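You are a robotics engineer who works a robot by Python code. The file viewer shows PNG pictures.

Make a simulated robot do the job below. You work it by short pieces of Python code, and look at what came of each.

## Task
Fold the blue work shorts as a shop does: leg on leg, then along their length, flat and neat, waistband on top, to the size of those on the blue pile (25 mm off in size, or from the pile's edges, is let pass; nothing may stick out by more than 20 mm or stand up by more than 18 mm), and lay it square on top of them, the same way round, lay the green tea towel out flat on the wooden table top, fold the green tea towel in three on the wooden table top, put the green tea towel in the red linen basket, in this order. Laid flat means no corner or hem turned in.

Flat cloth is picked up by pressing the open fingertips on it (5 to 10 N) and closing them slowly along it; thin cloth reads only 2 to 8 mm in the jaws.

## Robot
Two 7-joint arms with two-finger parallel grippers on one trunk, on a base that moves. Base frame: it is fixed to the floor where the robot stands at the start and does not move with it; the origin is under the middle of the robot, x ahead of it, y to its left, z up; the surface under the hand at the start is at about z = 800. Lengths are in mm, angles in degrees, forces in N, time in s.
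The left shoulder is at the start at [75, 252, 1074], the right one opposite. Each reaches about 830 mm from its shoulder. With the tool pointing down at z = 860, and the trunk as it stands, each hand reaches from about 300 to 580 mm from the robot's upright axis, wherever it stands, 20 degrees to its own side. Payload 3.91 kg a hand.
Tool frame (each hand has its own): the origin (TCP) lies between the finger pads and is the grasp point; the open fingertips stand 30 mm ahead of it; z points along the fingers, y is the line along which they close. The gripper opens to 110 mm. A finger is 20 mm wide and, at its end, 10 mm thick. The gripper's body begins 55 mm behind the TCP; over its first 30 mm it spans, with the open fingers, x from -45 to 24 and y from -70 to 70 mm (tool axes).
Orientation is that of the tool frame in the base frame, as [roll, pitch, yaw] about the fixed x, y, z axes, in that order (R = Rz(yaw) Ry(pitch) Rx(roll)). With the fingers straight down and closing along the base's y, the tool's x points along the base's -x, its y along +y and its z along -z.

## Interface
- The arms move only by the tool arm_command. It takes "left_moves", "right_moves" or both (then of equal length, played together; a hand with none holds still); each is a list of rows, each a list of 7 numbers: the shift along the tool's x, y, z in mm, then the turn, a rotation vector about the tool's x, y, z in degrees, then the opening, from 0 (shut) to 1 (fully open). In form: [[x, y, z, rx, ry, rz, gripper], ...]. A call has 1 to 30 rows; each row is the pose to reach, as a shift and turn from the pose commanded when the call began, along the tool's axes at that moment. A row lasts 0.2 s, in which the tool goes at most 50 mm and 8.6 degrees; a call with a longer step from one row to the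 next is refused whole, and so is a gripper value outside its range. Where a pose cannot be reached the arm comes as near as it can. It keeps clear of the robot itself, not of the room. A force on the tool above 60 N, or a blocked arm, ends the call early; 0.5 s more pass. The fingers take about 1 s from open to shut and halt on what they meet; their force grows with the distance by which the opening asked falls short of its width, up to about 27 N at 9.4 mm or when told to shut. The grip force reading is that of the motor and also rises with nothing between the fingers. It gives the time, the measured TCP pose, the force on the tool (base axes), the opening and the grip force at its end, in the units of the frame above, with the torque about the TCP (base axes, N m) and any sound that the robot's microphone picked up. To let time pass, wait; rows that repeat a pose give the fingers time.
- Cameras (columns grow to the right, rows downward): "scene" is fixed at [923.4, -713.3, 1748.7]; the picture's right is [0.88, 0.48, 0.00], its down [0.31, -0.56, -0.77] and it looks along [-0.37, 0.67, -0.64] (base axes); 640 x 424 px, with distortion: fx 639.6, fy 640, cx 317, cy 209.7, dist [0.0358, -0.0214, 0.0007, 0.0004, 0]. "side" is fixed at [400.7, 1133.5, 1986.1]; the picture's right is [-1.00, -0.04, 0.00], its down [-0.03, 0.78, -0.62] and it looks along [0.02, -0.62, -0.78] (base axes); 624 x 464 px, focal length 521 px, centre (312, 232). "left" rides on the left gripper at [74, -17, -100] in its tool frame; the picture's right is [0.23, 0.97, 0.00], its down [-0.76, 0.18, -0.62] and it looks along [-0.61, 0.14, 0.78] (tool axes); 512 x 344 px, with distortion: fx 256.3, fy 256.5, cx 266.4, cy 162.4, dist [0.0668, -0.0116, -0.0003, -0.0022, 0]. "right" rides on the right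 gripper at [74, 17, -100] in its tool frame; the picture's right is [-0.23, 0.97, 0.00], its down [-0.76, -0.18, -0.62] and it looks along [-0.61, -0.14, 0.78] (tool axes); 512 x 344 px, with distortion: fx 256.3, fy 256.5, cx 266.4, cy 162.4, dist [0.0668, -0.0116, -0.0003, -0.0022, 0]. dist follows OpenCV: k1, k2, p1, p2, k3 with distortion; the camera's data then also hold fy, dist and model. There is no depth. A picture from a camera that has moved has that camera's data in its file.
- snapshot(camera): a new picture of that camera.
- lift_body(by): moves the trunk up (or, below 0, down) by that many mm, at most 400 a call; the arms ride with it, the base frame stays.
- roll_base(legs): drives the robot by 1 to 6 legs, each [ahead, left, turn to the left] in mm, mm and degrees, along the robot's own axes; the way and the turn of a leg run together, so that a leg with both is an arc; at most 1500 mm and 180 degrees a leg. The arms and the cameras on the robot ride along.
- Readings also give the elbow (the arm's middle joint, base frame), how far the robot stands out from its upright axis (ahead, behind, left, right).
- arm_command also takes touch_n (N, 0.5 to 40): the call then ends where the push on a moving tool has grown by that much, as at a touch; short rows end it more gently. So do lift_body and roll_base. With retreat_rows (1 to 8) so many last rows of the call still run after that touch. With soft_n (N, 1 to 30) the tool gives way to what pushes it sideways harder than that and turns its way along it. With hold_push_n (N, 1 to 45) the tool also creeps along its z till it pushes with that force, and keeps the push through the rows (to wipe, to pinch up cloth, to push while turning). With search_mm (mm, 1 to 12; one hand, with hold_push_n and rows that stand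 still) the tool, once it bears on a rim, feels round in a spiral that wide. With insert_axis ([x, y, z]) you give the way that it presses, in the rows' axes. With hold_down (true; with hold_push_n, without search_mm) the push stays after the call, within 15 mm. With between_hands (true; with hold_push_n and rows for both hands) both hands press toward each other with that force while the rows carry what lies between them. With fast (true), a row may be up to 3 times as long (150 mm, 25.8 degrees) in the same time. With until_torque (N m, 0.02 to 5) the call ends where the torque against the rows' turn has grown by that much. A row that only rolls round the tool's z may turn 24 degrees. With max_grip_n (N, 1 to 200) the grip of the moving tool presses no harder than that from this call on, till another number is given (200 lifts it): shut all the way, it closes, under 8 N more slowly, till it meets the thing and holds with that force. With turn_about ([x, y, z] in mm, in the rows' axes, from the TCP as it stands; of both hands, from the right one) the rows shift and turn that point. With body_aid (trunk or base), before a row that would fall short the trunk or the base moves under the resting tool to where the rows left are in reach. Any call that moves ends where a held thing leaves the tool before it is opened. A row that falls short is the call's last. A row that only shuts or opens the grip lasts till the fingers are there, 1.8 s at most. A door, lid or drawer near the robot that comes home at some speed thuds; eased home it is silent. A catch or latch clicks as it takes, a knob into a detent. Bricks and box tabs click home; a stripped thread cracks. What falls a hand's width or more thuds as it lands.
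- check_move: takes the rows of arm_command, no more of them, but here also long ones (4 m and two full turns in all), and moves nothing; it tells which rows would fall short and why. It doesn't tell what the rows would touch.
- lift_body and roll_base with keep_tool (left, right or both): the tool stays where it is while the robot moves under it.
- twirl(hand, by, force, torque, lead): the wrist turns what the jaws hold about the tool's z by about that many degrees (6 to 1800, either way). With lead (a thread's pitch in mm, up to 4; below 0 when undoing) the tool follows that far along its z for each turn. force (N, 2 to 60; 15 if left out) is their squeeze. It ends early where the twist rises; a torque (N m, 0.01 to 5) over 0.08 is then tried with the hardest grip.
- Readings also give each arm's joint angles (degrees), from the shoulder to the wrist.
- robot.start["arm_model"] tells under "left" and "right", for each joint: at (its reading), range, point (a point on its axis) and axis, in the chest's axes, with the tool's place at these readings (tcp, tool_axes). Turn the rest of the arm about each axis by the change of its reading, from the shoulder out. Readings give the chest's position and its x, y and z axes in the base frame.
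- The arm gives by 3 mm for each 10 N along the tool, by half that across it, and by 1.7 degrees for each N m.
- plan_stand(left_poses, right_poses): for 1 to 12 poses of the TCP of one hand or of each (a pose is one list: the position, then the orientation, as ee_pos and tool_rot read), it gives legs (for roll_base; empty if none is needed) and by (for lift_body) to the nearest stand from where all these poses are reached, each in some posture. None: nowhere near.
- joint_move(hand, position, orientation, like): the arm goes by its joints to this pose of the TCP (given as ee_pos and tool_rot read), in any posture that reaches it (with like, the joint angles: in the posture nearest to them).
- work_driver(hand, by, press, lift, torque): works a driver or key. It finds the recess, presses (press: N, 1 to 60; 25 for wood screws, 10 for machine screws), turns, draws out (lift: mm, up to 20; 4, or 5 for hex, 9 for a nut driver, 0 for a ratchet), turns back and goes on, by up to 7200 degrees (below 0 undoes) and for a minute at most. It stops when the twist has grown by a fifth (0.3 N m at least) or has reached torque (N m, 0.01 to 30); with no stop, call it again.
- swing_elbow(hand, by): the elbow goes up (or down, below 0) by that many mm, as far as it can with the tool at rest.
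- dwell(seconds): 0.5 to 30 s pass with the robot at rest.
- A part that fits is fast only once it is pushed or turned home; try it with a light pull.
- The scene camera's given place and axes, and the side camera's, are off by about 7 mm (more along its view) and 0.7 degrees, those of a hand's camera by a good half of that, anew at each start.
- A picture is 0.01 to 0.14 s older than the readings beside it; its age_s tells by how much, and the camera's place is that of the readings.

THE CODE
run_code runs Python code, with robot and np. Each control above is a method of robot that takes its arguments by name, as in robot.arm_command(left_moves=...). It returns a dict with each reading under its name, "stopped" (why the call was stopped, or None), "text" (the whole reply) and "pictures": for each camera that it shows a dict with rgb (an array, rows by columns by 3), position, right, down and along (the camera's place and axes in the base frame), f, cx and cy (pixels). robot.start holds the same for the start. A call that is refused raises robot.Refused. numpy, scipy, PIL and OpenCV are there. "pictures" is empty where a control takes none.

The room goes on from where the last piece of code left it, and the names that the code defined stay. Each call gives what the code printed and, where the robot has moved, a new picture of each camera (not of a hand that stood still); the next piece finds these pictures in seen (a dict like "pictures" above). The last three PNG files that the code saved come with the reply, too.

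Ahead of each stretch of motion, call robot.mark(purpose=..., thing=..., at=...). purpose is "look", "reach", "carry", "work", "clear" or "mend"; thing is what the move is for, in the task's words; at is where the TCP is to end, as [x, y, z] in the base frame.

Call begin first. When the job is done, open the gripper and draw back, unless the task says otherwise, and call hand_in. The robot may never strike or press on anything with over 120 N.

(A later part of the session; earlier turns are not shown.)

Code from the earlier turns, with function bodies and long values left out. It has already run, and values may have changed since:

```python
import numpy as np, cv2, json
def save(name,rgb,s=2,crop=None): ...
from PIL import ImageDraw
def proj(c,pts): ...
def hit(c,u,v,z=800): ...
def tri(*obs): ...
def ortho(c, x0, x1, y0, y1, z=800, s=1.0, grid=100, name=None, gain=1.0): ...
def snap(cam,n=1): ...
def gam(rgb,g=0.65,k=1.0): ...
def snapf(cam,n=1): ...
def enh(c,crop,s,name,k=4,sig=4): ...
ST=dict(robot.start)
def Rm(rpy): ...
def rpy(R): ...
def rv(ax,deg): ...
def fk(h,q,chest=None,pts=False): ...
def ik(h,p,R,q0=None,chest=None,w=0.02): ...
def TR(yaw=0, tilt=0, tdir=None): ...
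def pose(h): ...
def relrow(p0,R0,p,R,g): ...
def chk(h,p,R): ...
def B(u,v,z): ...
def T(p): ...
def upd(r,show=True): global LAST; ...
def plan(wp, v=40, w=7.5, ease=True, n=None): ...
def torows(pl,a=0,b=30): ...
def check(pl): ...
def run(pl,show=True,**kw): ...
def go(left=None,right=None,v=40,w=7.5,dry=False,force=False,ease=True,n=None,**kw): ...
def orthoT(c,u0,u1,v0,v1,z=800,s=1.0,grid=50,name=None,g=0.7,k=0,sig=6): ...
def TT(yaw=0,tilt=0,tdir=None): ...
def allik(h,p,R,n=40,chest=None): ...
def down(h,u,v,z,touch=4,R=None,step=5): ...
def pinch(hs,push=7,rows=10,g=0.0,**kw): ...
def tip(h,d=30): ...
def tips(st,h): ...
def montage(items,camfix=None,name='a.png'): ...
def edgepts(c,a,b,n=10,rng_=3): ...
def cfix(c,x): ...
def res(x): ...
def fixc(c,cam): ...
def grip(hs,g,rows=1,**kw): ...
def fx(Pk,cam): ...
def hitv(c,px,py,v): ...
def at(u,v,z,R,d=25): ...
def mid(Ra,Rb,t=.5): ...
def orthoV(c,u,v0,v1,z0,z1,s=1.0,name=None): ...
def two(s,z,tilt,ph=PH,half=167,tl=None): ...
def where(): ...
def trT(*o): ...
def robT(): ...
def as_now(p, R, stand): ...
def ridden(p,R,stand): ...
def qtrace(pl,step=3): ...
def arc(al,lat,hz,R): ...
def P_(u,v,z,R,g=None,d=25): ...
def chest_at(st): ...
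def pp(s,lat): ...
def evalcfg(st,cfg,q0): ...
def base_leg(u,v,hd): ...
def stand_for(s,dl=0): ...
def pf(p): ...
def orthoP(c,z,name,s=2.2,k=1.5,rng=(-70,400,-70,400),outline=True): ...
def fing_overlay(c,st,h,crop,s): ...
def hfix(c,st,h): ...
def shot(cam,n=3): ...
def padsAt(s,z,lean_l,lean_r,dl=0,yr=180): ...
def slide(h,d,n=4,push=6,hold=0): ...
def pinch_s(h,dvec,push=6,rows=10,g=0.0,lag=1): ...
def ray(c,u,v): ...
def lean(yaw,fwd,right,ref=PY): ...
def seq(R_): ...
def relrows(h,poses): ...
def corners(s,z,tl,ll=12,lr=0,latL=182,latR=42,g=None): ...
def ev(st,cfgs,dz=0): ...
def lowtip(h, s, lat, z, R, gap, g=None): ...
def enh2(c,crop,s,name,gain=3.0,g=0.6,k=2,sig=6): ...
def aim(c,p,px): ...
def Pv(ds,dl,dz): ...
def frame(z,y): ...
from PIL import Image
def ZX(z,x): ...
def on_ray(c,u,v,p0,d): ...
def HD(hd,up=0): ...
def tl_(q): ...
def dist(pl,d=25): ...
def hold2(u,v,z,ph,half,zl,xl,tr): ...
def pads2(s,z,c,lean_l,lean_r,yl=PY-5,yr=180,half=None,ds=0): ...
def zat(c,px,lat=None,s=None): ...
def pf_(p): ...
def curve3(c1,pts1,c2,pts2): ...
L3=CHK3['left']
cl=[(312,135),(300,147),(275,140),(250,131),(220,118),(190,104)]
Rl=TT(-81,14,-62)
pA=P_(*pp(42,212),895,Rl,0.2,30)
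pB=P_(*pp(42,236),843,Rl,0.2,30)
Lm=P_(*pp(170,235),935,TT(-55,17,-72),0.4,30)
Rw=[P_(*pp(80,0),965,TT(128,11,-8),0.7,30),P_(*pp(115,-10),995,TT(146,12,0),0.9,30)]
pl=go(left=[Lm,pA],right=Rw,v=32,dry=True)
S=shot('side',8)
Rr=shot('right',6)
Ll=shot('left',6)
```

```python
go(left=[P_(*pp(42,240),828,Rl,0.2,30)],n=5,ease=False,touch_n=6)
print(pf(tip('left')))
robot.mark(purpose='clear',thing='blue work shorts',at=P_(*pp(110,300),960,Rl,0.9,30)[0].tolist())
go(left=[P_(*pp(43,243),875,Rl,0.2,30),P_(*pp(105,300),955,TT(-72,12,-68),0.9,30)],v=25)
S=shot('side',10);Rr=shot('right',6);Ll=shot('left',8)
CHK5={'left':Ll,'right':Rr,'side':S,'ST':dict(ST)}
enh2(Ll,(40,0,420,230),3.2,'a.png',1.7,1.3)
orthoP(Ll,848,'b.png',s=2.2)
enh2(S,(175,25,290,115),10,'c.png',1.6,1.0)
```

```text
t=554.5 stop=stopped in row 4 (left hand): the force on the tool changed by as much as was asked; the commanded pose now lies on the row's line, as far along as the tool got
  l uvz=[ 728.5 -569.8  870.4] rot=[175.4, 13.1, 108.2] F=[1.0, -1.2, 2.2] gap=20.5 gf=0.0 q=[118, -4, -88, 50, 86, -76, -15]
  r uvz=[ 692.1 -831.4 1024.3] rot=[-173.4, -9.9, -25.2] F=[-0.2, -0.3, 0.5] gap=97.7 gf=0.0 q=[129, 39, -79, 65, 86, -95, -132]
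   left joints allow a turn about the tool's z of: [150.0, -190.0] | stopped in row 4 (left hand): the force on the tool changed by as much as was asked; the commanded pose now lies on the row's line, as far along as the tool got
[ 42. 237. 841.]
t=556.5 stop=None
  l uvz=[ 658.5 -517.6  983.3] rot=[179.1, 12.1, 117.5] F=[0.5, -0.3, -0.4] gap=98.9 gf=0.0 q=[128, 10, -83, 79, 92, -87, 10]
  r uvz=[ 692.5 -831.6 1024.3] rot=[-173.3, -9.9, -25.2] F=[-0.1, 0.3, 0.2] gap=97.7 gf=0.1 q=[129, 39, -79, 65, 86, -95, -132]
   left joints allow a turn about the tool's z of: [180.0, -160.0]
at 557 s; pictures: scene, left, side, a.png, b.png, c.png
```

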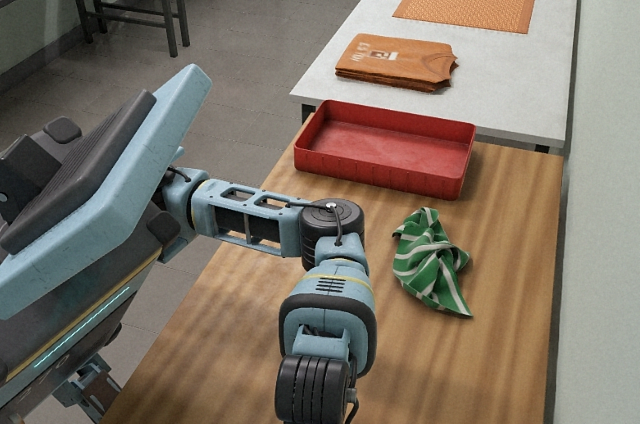

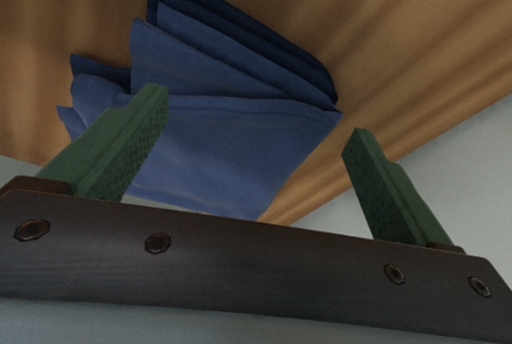

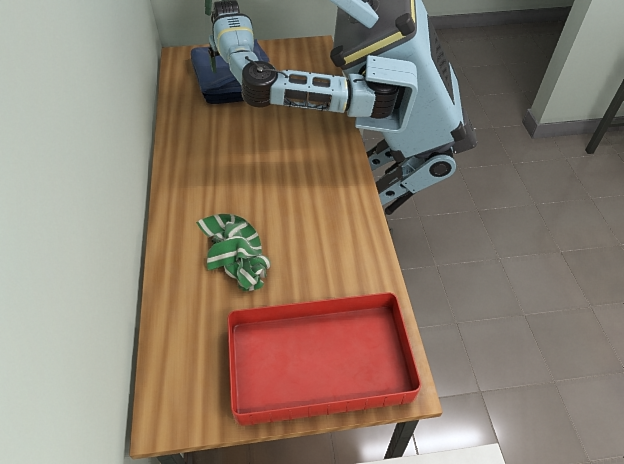

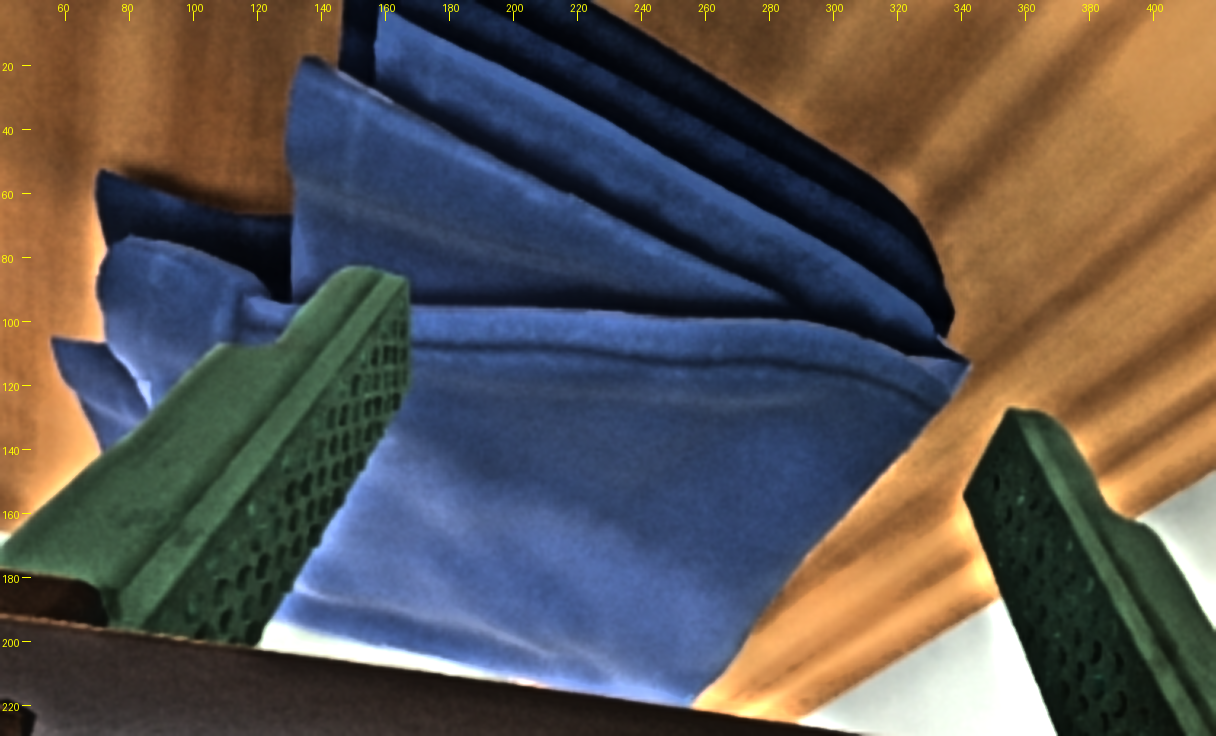

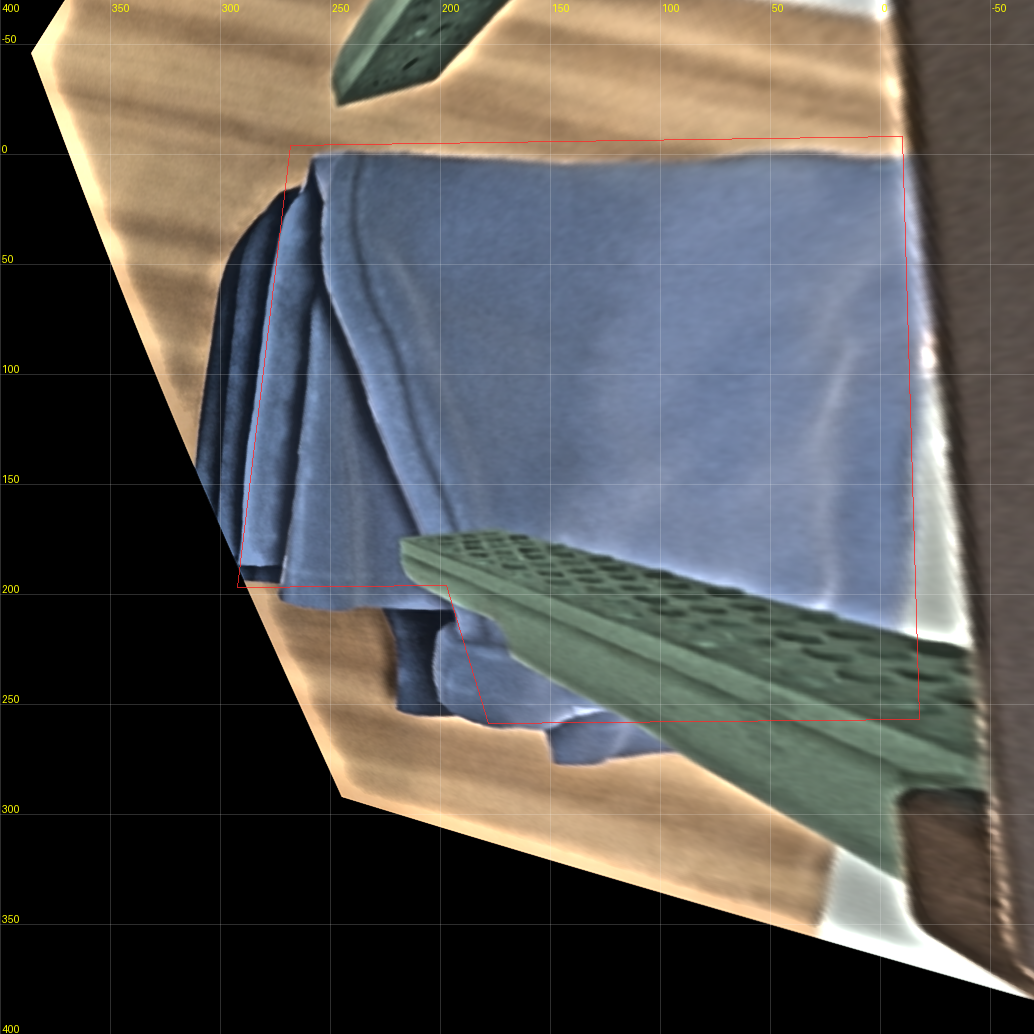

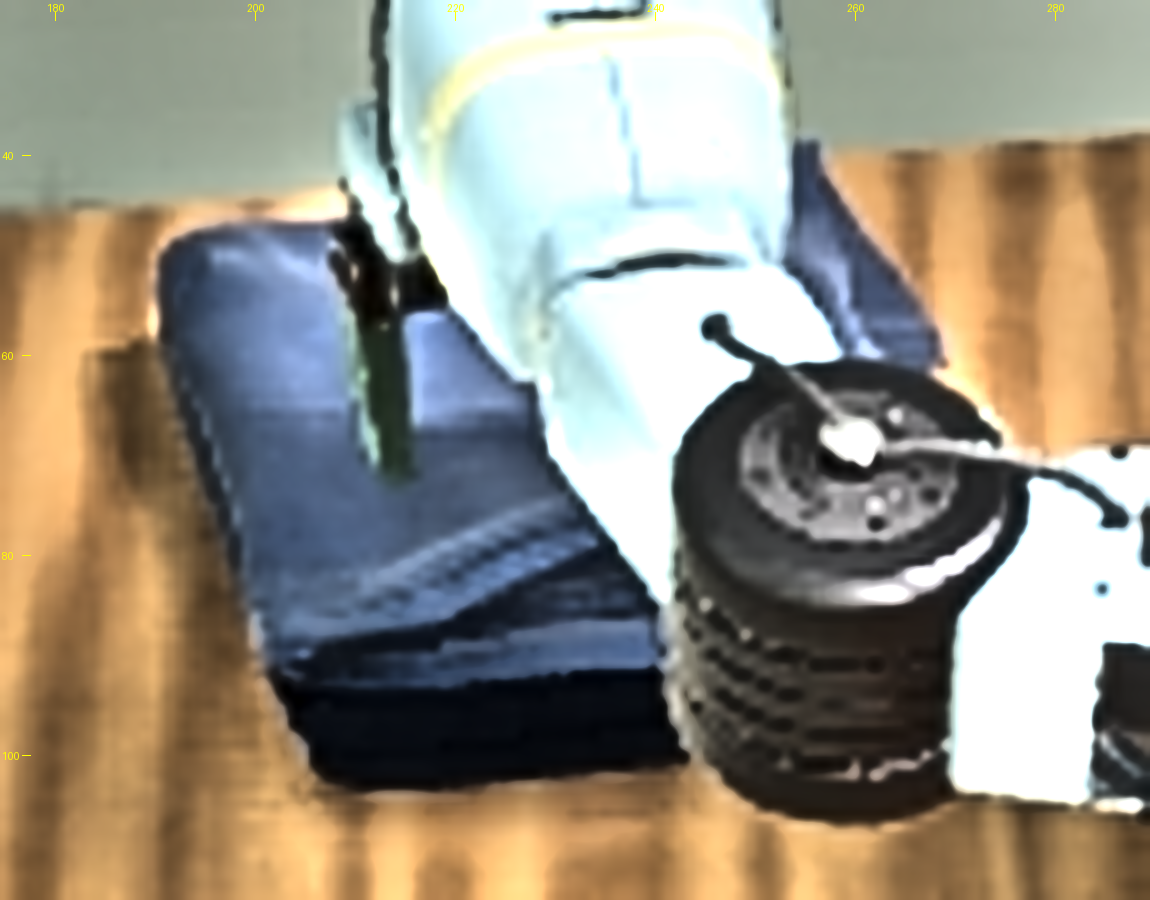

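```python
import inspect, linecache
where()
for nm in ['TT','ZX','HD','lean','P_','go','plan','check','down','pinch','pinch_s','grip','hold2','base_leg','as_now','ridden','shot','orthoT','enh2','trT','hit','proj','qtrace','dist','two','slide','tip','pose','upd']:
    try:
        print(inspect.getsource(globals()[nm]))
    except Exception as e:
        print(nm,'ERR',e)
```

```text
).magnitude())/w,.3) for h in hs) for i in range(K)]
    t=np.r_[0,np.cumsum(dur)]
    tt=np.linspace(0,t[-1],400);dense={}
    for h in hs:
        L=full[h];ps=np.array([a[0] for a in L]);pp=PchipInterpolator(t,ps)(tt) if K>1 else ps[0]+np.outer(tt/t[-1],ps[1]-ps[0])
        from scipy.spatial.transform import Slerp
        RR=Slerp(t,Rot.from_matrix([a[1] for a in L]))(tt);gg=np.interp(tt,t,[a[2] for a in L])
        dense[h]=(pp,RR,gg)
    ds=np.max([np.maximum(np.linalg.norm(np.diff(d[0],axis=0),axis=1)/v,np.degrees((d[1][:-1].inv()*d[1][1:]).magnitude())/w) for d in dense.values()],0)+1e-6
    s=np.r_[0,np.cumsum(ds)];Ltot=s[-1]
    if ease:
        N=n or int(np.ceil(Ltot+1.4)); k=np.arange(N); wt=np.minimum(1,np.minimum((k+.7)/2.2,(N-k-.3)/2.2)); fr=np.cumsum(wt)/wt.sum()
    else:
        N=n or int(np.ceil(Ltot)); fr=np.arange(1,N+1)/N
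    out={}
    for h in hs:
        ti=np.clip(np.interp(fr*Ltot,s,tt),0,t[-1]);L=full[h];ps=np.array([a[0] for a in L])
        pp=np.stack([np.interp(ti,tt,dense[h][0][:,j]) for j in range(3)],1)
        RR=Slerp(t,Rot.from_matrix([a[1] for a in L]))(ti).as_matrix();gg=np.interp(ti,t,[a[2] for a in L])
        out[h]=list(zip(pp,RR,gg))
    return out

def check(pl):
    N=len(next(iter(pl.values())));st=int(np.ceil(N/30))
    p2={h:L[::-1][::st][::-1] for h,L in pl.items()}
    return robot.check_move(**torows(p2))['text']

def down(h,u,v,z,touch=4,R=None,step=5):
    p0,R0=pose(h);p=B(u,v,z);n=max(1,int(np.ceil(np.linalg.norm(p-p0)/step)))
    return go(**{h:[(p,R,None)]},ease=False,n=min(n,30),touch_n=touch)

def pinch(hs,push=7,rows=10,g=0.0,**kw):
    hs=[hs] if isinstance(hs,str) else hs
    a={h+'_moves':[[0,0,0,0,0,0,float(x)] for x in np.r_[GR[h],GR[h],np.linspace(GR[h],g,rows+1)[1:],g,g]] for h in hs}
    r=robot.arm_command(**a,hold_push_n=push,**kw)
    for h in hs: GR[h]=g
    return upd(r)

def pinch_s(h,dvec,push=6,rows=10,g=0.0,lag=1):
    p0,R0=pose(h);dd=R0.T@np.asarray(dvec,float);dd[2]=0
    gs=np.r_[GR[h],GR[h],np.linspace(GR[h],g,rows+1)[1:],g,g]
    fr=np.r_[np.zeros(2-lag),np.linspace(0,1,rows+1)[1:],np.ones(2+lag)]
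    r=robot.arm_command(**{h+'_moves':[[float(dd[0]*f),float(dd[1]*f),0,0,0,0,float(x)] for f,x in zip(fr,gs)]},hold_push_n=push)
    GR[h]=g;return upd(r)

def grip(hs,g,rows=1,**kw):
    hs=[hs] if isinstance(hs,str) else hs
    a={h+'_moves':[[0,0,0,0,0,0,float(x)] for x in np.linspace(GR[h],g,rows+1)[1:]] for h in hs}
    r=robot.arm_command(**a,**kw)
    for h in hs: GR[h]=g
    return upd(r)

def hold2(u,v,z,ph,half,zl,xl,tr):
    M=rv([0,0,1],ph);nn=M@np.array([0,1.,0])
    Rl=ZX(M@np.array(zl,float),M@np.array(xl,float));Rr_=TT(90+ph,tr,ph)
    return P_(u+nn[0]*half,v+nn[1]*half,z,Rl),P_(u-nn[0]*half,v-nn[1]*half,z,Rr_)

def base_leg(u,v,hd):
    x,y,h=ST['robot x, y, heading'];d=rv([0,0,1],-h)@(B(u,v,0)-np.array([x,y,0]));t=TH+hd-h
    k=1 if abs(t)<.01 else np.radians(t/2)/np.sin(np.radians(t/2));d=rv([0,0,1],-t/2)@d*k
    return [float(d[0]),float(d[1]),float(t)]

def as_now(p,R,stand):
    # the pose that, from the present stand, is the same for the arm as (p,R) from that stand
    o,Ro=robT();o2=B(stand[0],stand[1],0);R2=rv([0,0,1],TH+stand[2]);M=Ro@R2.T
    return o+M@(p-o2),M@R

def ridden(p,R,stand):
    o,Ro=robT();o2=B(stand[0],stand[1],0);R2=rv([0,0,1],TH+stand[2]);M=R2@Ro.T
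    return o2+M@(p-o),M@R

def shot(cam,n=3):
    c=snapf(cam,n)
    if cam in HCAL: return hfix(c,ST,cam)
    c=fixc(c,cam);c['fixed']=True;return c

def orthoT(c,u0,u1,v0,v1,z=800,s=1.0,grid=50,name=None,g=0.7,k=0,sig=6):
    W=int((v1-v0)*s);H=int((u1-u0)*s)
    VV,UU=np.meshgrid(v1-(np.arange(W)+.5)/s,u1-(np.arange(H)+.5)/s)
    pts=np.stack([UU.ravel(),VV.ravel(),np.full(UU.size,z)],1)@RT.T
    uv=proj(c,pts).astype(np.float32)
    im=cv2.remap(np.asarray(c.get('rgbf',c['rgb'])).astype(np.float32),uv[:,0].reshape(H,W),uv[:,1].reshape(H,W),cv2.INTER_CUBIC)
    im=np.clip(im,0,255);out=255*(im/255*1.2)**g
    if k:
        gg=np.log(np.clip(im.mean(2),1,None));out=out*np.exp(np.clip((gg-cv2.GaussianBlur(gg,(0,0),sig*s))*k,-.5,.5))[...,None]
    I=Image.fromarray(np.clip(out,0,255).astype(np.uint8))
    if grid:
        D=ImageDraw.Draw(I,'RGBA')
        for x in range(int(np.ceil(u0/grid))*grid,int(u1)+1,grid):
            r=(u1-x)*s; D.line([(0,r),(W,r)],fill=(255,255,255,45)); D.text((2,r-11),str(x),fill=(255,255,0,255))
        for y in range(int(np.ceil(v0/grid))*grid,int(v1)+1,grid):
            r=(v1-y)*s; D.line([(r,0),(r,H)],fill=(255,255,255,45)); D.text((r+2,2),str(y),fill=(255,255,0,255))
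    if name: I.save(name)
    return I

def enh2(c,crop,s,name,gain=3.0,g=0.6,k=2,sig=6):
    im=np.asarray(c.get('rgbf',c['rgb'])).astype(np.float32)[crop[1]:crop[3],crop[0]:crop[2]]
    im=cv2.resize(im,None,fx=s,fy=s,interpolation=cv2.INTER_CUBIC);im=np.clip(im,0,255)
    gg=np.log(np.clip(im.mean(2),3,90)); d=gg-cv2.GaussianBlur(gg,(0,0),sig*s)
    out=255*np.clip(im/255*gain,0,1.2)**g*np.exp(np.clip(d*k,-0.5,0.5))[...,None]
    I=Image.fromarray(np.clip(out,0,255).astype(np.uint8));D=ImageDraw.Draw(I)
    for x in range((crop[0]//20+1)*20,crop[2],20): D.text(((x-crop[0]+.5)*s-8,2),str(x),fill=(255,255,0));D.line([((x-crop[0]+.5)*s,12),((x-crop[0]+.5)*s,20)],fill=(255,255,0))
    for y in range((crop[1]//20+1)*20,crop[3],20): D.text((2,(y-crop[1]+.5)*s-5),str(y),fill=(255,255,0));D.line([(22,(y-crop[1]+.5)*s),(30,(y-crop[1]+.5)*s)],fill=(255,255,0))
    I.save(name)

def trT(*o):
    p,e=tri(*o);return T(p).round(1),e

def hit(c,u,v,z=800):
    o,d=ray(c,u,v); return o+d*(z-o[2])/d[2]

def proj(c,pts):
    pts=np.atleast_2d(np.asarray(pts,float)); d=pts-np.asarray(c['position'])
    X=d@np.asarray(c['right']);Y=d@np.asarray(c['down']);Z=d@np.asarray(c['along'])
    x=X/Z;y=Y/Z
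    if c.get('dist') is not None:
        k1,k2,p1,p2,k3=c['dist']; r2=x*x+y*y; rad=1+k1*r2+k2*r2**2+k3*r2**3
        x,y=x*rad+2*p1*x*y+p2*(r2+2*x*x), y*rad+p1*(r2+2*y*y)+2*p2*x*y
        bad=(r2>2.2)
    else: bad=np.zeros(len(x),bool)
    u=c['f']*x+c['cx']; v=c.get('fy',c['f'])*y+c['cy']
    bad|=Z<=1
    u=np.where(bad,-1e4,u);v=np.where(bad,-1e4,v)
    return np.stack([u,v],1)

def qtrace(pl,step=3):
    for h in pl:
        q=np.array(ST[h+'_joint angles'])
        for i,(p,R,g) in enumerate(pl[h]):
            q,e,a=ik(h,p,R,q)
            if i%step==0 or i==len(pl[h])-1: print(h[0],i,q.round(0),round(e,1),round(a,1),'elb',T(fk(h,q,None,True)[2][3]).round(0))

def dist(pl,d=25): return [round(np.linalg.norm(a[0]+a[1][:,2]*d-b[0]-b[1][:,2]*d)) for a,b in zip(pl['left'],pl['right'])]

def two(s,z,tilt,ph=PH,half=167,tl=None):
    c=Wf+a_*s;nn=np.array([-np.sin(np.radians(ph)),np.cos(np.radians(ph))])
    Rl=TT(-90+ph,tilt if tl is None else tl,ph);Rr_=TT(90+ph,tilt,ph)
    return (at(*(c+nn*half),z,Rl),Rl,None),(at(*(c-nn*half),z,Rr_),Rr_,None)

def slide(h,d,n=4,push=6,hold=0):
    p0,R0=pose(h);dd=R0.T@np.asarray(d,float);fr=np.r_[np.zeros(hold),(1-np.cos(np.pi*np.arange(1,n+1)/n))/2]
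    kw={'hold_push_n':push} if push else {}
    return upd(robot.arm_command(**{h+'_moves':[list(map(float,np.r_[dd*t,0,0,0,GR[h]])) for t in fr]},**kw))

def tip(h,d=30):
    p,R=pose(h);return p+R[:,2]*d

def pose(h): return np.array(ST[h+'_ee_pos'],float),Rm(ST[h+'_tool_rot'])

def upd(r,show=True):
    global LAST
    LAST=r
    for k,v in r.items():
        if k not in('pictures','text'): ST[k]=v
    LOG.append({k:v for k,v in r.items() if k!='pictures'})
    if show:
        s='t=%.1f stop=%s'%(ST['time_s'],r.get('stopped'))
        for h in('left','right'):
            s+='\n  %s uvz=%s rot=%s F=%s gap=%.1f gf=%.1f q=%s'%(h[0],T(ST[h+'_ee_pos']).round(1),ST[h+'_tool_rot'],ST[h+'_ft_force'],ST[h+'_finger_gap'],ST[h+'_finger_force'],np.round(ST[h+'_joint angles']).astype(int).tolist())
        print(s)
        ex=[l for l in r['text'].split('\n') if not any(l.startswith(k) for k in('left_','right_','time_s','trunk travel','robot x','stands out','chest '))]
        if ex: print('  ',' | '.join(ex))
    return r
at 557 s; pictures: none, as the robot has not moved
```

```python
where()
cS=shot('scene',5); cD=shot('side',5)
Image.fromarray(np.clip(cS['rgbf'],0,255).astype(np.uint8)).resize((1280,848),Image.BICUBIC).save('a.png')
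Image.fromarray(np.clip(cD['rgbf'],0,255).astype(np.uint8)).resize((1248,928),Image.BICUBIC).save('b.png')
```

```text
robot uv [ 117. -368.] hd -12.7 chest [ 173. -380. 1088.] elbows [ 573. -184. 1118.] [ 360. -872. 1121.] [-341.0, 173.0]
at 557 s; pictures: a.png, b.png
```

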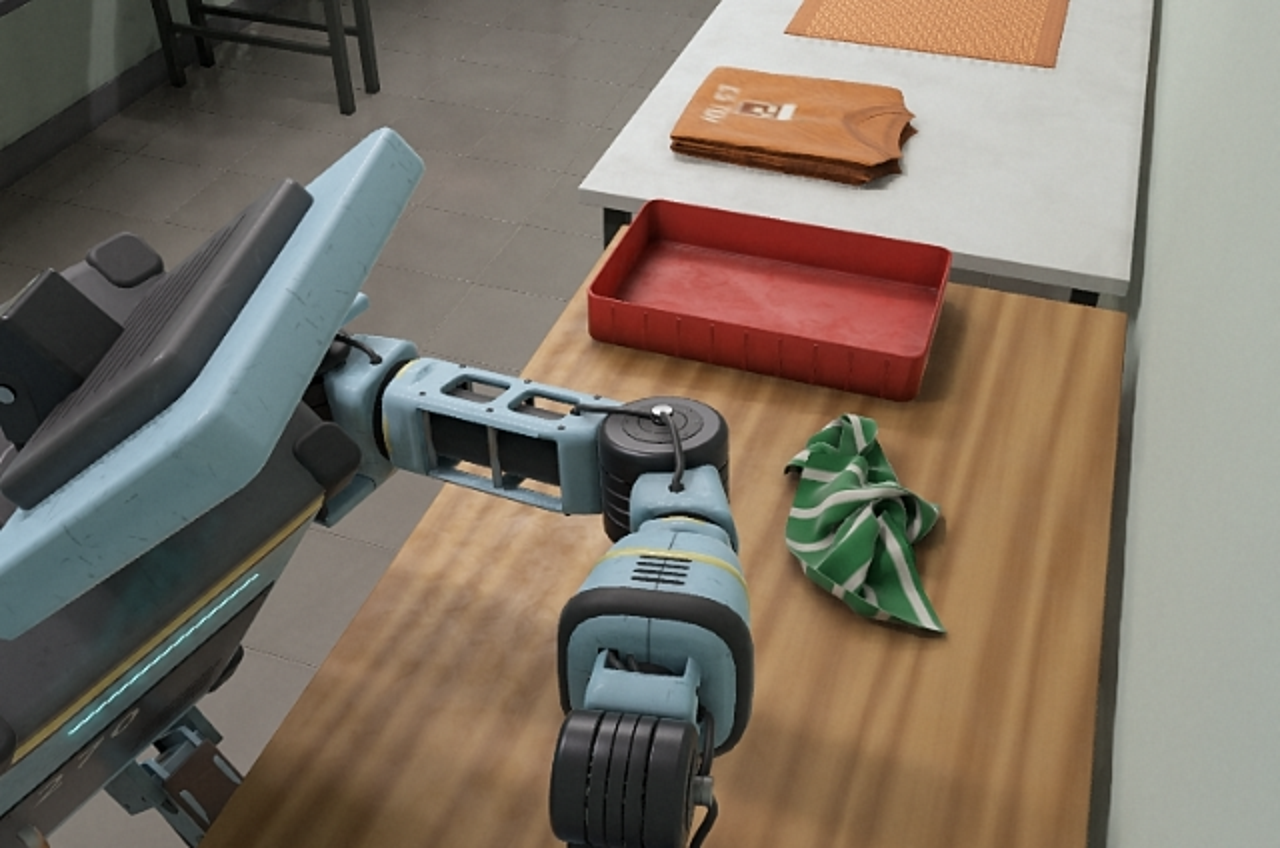

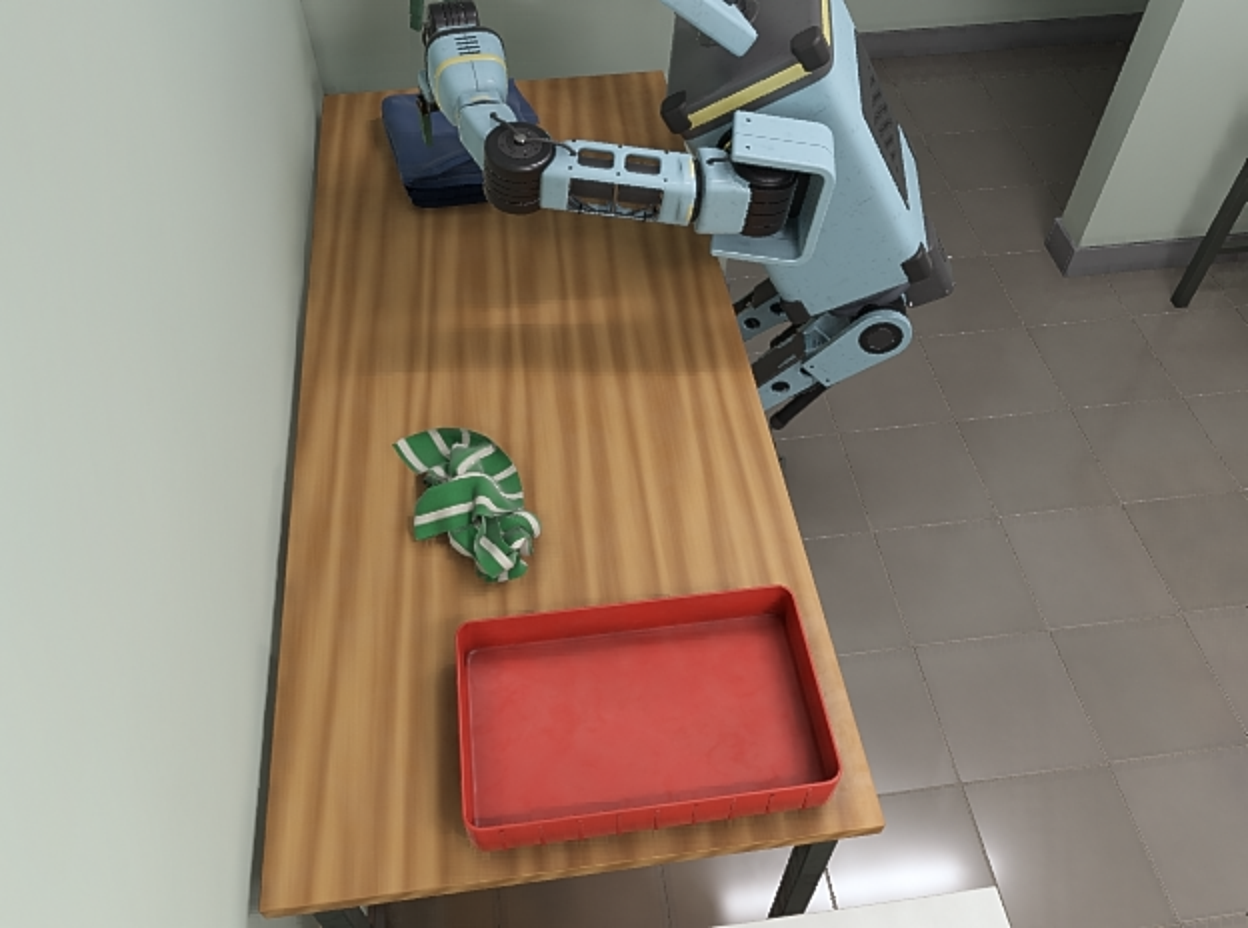

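```python
def crop(c,box,s,name,gam=0.8):
    im=np.asarray(c.get('rgbf',c['rgb'])).astype(np.float32)[box[1]:box[3],box[0]:box[2]]
    im=cv2.resize(im,None,fx=s,fy=s,interpolation=cv2.INTER_CUBIC);im=255*np.clip(im/255,0,1)**gam
    I=Image.fromarray(im.astype(np.uint8));D=ImageDraw.Draw(I)
    st=10 if s>=7 else 20
    for x in range((box[0]//st+1)*st,box[2],st): D.text(((x-box[0]+.5)*s-8,2),str(x),fill=(255,255,0));D.line([((x-box[0]+.5)*s,12),((x-box[0]+.5)*s,20)],fill=(255,255,0))
    for y in range((box[1]//st+1)*st,box[3],st): D.text((2,(y-box[1]+.5)*s-5),str(y),fill=(255,255,0));D.line([(22,(y-box[1]+.5)*s),(30,(y-box[1]+.5)*s)],fill=(255,255,0))
    I.save(name)
cS=shot('scene',10); cD=shot('side',10)
crop(cS,(380,195,490,330),8,'a.png');crop(cD,(185,200,285,305),10,'b.png')
I1=orthoT(cS,540,860,-40,340,z=808,s=2.2);I2=orthoT(cD,540,860,-40,340,z=808,s=2.2)
W=Image.new('RGB',(I1.width*2,I1.height));W.paste(I1,(0,0));W.paste(I2,(I1.width,0));W.save('c.png')
```

```text
at 557 s; pictures: a.png, b.png, c.png
```

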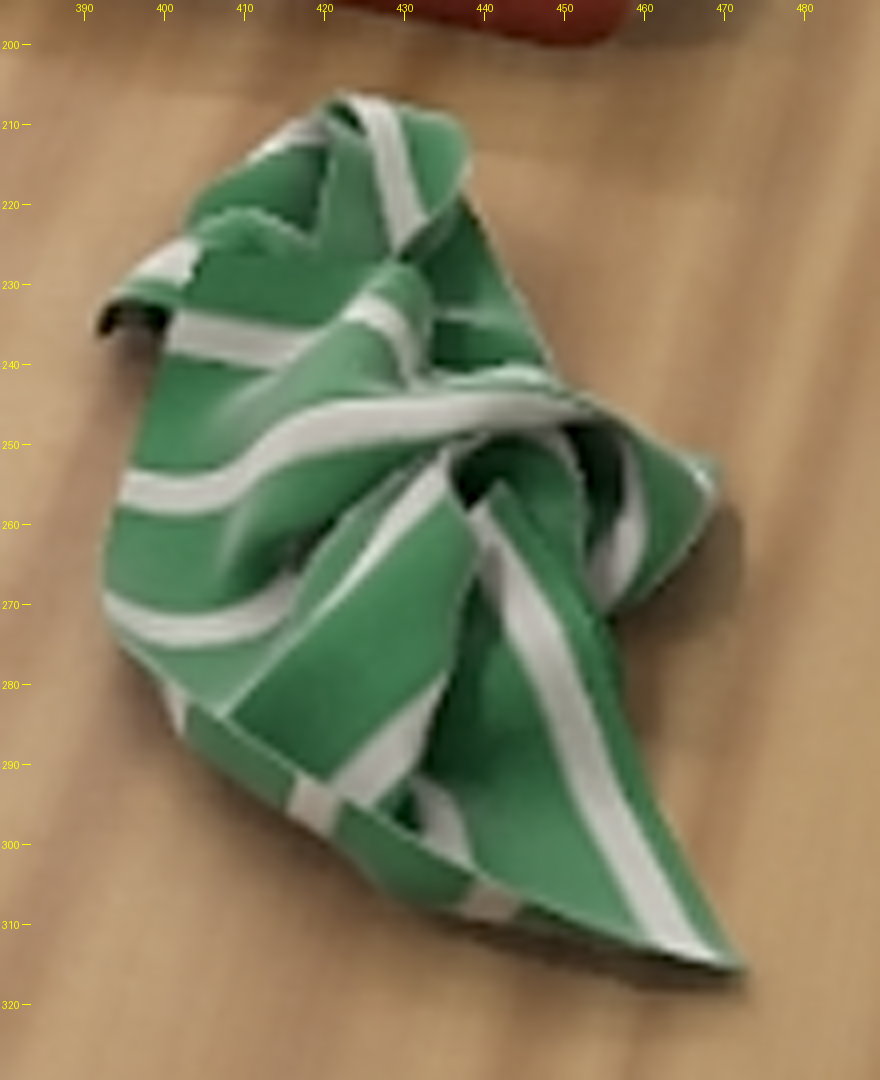

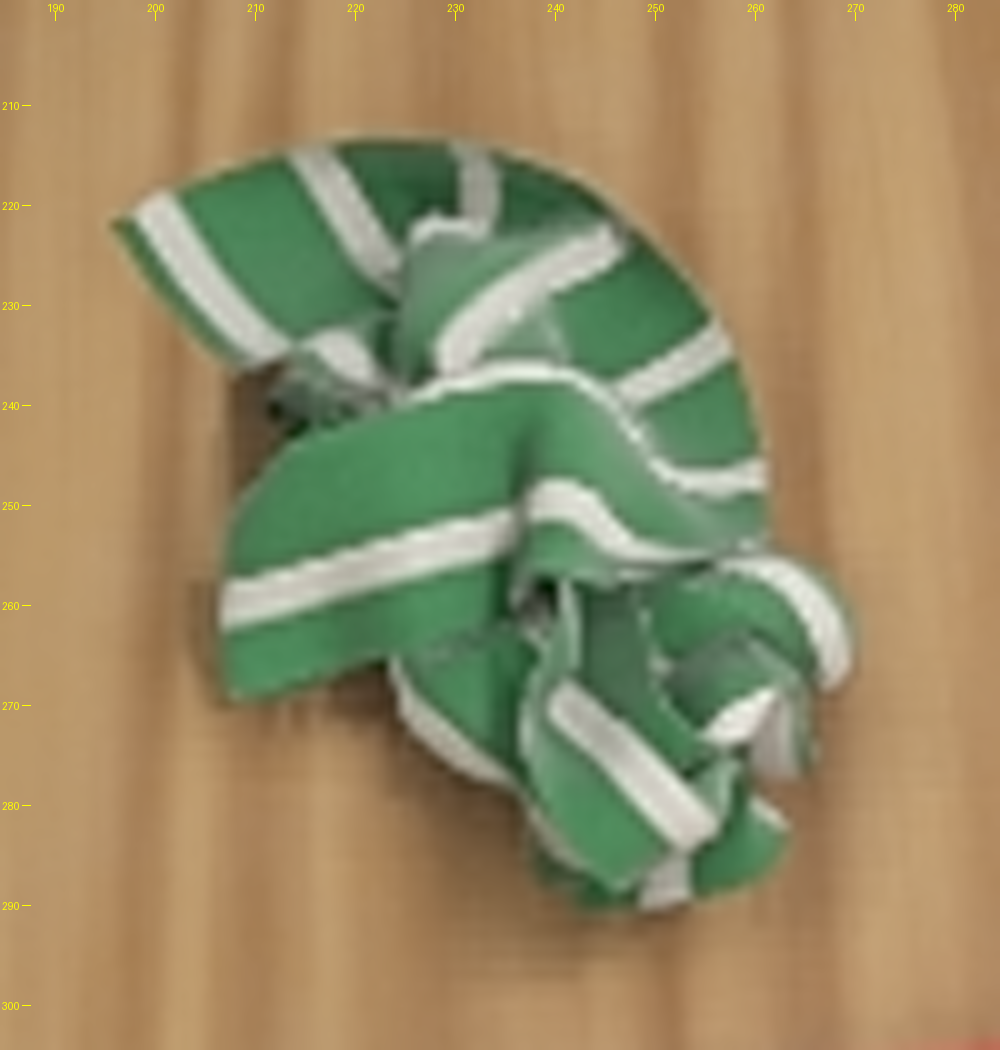

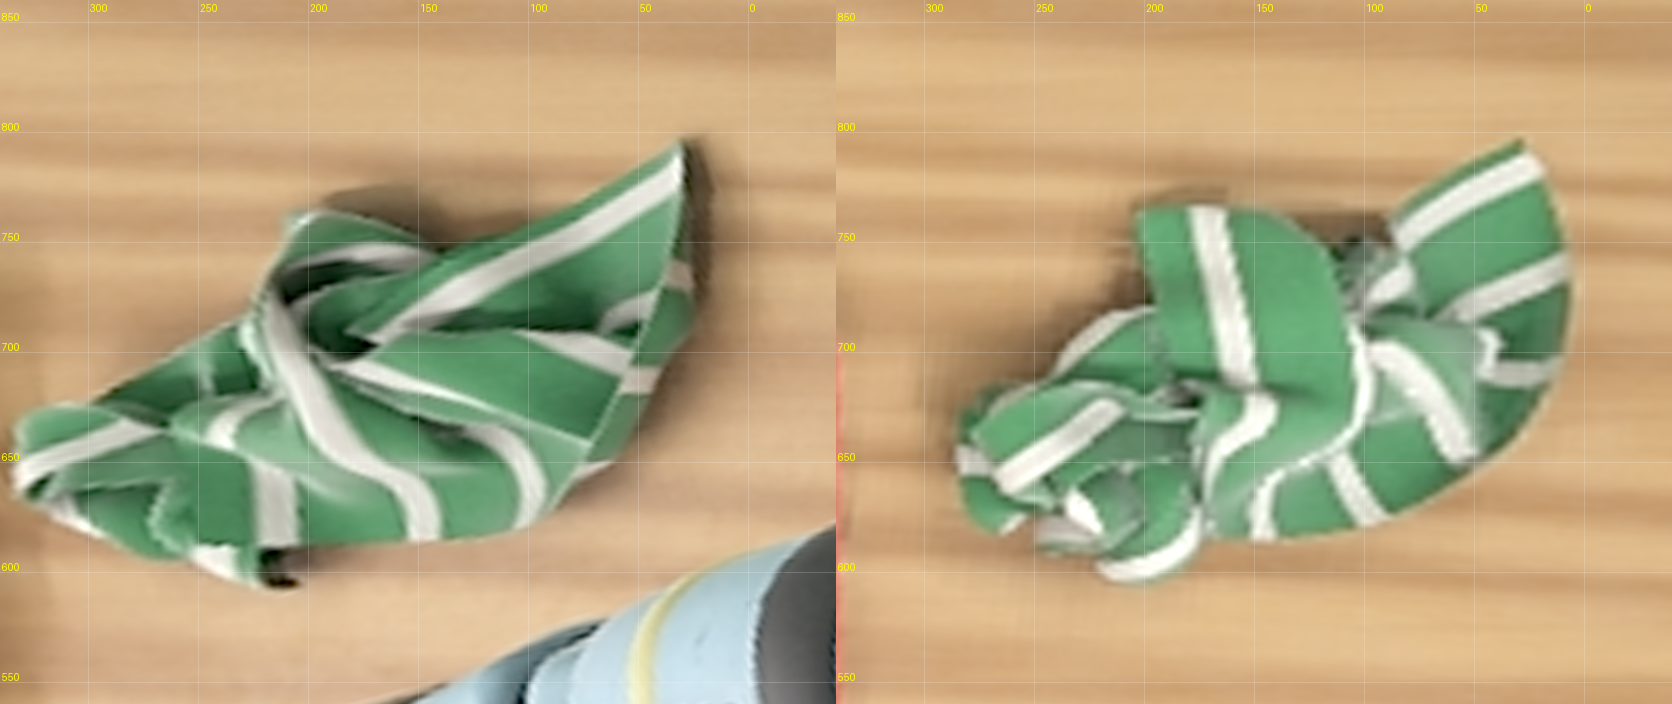

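```python
print('A',trT((cS,472.3,315.3),(cD,195.7,222)))
for nm,a,b in [('s1',(464,313),(200,219.5)),('s2',(441,305.5),(215.5,214.3)),('s3',(419,292.5),(231.5,213.8)),('s4',(401,280),(246,222)),('s5',(392.5,270),(257,233)),('s6',(394.5,255),(261,247)),('s7',(401,235),(260,254)),('tip',(392,236),(267.5,268.5)),('e1',(441.5,255),(218,233)),('fold',(469,254),(207.5,269))]:
    print(nm,trT((cS,*a),(cD,*b)))
print(ST['stands out (ahead, behind, left, right)'] if 'stands out (ahead, behind, left, right)' in ST else [ (k,v) for k,v in ST.items() if 'stands' in k])
print([k for k in ST])
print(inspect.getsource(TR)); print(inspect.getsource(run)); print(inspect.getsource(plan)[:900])
```

```text
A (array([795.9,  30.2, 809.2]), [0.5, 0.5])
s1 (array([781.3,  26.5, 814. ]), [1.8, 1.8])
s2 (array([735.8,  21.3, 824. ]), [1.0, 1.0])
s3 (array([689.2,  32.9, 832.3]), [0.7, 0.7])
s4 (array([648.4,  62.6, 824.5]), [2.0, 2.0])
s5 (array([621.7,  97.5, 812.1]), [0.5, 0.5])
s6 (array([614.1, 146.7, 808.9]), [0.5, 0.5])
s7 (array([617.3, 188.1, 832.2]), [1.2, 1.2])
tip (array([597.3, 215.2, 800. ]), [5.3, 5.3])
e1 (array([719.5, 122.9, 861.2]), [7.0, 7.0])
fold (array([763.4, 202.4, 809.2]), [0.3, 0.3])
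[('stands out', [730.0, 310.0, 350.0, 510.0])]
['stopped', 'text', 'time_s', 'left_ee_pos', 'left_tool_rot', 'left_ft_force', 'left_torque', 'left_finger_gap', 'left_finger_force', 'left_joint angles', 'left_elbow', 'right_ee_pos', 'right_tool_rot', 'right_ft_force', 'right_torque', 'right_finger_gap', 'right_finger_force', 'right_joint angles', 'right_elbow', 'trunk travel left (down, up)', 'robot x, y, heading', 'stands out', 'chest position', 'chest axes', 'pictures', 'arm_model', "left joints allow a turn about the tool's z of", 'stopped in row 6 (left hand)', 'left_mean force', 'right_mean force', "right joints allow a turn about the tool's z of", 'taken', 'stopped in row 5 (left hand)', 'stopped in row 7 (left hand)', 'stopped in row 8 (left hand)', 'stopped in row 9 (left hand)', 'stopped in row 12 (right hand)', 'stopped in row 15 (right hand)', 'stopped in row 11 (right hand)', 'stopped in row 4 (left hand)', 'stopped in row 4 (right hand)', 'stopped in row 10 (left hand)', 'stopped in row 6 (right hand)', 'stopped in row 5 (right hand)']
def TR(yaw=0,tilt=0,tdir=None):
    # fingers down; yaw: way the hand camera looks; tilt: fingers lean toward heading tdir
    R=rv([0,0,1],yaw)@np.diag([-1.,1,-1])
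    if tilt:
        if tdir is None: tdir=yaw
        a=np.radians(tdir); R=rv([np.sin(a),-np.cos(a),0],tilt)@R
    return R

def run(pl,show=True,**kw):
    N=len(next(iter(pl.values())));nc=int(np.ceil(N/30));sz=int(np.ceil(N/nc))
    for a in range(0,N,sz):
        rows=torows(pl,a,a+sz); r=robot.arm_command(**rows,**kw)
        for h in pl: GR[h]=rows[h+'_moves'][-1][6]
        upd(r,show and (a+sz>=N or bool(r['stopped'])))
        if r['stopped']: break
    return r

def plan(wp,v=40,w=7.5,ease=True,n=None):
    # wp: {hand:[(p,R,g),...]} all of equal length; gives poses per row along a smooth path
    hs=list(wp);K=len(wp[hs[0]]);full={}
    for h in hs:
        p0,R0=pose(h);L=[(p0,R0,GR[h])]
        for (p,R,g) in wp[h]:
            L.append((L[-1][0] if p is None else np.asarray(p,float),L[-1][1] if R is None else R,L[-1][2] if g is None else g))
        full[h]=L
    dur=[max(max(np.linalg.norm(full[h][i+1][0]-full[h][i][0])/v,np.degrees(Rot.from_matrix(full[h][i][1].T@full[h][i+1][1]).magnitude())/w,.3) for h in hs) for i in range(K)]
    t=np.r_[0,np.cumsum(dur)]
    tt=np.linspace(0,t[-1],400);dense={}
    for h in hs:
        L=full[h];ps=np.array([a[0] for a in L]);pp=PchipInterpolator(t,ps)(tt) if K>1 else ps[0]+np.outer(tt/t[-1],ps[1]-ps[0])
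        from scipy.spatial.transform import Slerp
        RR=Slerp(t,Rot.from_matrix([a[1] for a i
at 557 s; pictures: none, as the robot has not moved
```

```python
import re
hits=[]
for i in range(1,260):
    L=linecache.getlines('code%d'%i)
    s=''.join(L)
    if 'robot.mark' in s and re.search(r'14[0-9]\d|15[01]\d|,7[0-9],|HD\(',s):
        hits.append(i)
print(hits)
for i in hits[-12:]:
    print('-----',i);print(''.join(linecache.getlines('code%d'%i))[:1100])
```

```text
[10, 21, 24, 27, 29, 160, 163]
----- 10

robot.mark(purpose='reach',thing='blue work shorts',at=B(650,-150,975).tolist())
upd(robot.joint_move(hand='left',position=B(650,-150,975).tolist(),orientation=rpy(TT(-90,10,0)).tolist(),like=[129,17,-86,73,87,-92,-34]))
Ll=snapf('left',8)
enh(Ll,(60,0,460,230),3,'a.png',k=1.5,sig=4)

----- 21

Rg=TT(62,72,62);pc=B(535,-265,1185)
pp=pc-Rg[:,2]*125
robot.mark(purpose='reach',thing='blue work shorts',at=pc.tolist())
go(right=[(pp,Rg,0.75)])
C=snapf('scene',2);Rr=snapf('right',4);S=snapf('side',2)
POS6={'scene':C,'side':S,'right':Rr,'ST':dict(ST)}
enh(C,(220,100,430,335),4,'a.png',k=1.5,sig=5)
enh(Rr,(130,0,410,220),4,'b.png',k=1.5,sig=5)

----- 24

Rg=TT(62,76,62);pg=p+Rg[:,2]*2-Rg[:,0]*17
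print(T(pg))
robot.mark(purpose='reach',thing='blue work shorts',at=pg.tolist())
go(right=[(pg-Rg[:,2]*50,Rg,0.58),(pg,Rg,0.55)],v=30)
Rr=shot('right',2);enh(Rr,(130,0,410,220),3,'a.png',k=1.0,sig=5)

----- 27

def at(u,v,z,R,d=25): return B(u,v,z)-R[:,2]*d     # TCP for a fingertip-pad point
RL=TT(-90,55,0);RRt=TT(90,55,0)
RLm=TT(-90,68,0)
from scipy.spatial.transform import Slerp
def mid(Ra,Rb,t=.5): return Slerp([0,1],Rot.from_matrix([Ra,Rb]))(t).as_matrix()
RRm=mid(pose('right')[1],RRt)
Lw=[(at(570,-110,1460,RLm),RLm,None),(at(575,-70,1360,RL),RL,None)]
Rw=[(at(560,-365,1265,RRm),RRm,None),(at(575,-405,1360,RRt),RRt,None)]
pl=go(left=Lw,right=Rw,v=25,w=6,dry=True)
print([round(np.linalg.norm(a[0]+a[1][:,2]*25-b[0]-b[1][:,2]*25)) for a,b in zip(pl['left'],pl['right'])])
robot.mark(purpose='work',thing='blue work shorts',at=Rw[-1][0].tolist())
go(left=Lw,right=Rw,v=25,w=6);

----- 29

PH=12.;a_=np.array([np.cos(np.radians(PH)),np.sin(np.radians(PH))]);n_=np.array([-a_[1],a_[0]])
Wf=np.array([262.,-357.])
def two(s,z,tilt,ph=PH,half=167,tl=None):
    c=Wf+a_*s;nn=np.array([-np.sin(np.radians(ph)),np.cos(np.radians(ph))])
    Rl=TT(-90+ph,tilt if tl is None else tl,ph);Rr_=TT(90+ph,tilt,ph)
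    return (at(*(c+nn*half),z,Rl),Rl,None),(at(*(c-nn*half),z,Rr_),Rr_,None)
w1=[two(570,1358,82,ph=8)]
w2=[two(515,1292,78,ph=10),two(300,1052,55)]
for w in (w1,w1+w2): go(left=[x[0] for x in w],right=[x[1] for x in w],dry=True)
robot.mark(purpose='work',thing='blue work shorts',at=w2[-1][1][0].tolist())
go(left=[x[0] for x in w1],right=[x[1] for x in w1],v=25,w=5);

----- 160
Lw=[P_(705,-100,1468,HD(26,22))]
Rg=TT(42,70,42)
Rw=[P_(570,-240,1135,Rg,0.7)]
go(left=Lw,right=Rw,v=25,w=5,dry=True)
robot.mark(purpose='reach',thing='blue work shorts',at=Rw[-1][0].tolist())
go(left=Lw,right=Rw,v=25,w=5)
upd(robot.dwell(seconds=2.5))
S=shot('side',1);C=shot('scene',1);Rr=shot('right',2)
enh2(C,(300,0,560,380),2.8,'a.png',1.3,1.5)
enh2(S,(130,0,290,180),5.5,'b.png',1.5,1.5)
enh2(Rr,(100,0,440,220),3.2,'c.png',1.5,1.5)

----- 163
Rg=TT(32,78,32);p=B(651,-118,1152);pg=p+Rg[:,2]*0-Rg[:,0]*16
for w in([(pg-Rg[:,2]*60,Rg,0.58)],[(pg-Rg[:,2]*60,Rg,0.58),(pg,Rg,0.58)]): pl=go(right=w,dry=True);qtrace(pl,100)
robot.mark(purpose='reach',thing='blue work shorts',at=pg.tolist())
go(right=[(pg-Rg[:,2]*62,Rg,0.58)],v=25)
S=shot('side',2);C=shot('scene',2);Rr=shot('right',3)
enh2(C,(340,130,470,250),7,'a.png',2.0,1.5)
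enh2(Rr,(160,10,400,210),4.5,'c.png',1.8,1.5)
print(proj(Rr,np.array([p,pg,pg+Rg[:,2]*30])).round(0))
at 557 s; pictures: none, as the robot has not moved
```

```python
STAND=(120,-100,0)
Ra=TT(-110)
pa=B(784,34.5,900)
print(robot.check_move(left_moves=[relrow(*pose('left'),*as_now(B(784,34.5,830),Ra,STAND),0.4)])['text'])
leg=base_leg(*STAND);print(leg)
robot.mark(purpose='reach',thing='green tea towel',at=B(784,34.5,834).tolist())
upd(robot.roll_base(legs=[leg]));where()
```

```text
every row is in reach
[-26.87861023716637, 267.3185884732568, 12.7]
t=559.5 stop=None
  l uvz=[ 680.8 -138.   983.1] rot=[179.2, 12.1, 129.9] F=[0.7, 0.1, -0.2] gap=98.9 gf=0.1 q=[128, 10, -83, 79, 92, -87, 10]
  r uvz=[ 781.4 -436.7 1024.2] rot=[-173.4, -9.9, -12.8] F=[-0.1, 0.0, -0.2] gap=97.7 gf=0.1 q=[129, 39, -79, 65, 86, -95, -132]
robot uv [ 122. -107.] hd -0.3 chest [ 178. -107. 1088.] elbows [ 526.  170. 1118.] [ 466. -548. 1121.] [-341.0, 173.0]
at 559 s; pictures: scene, right, left, side
```

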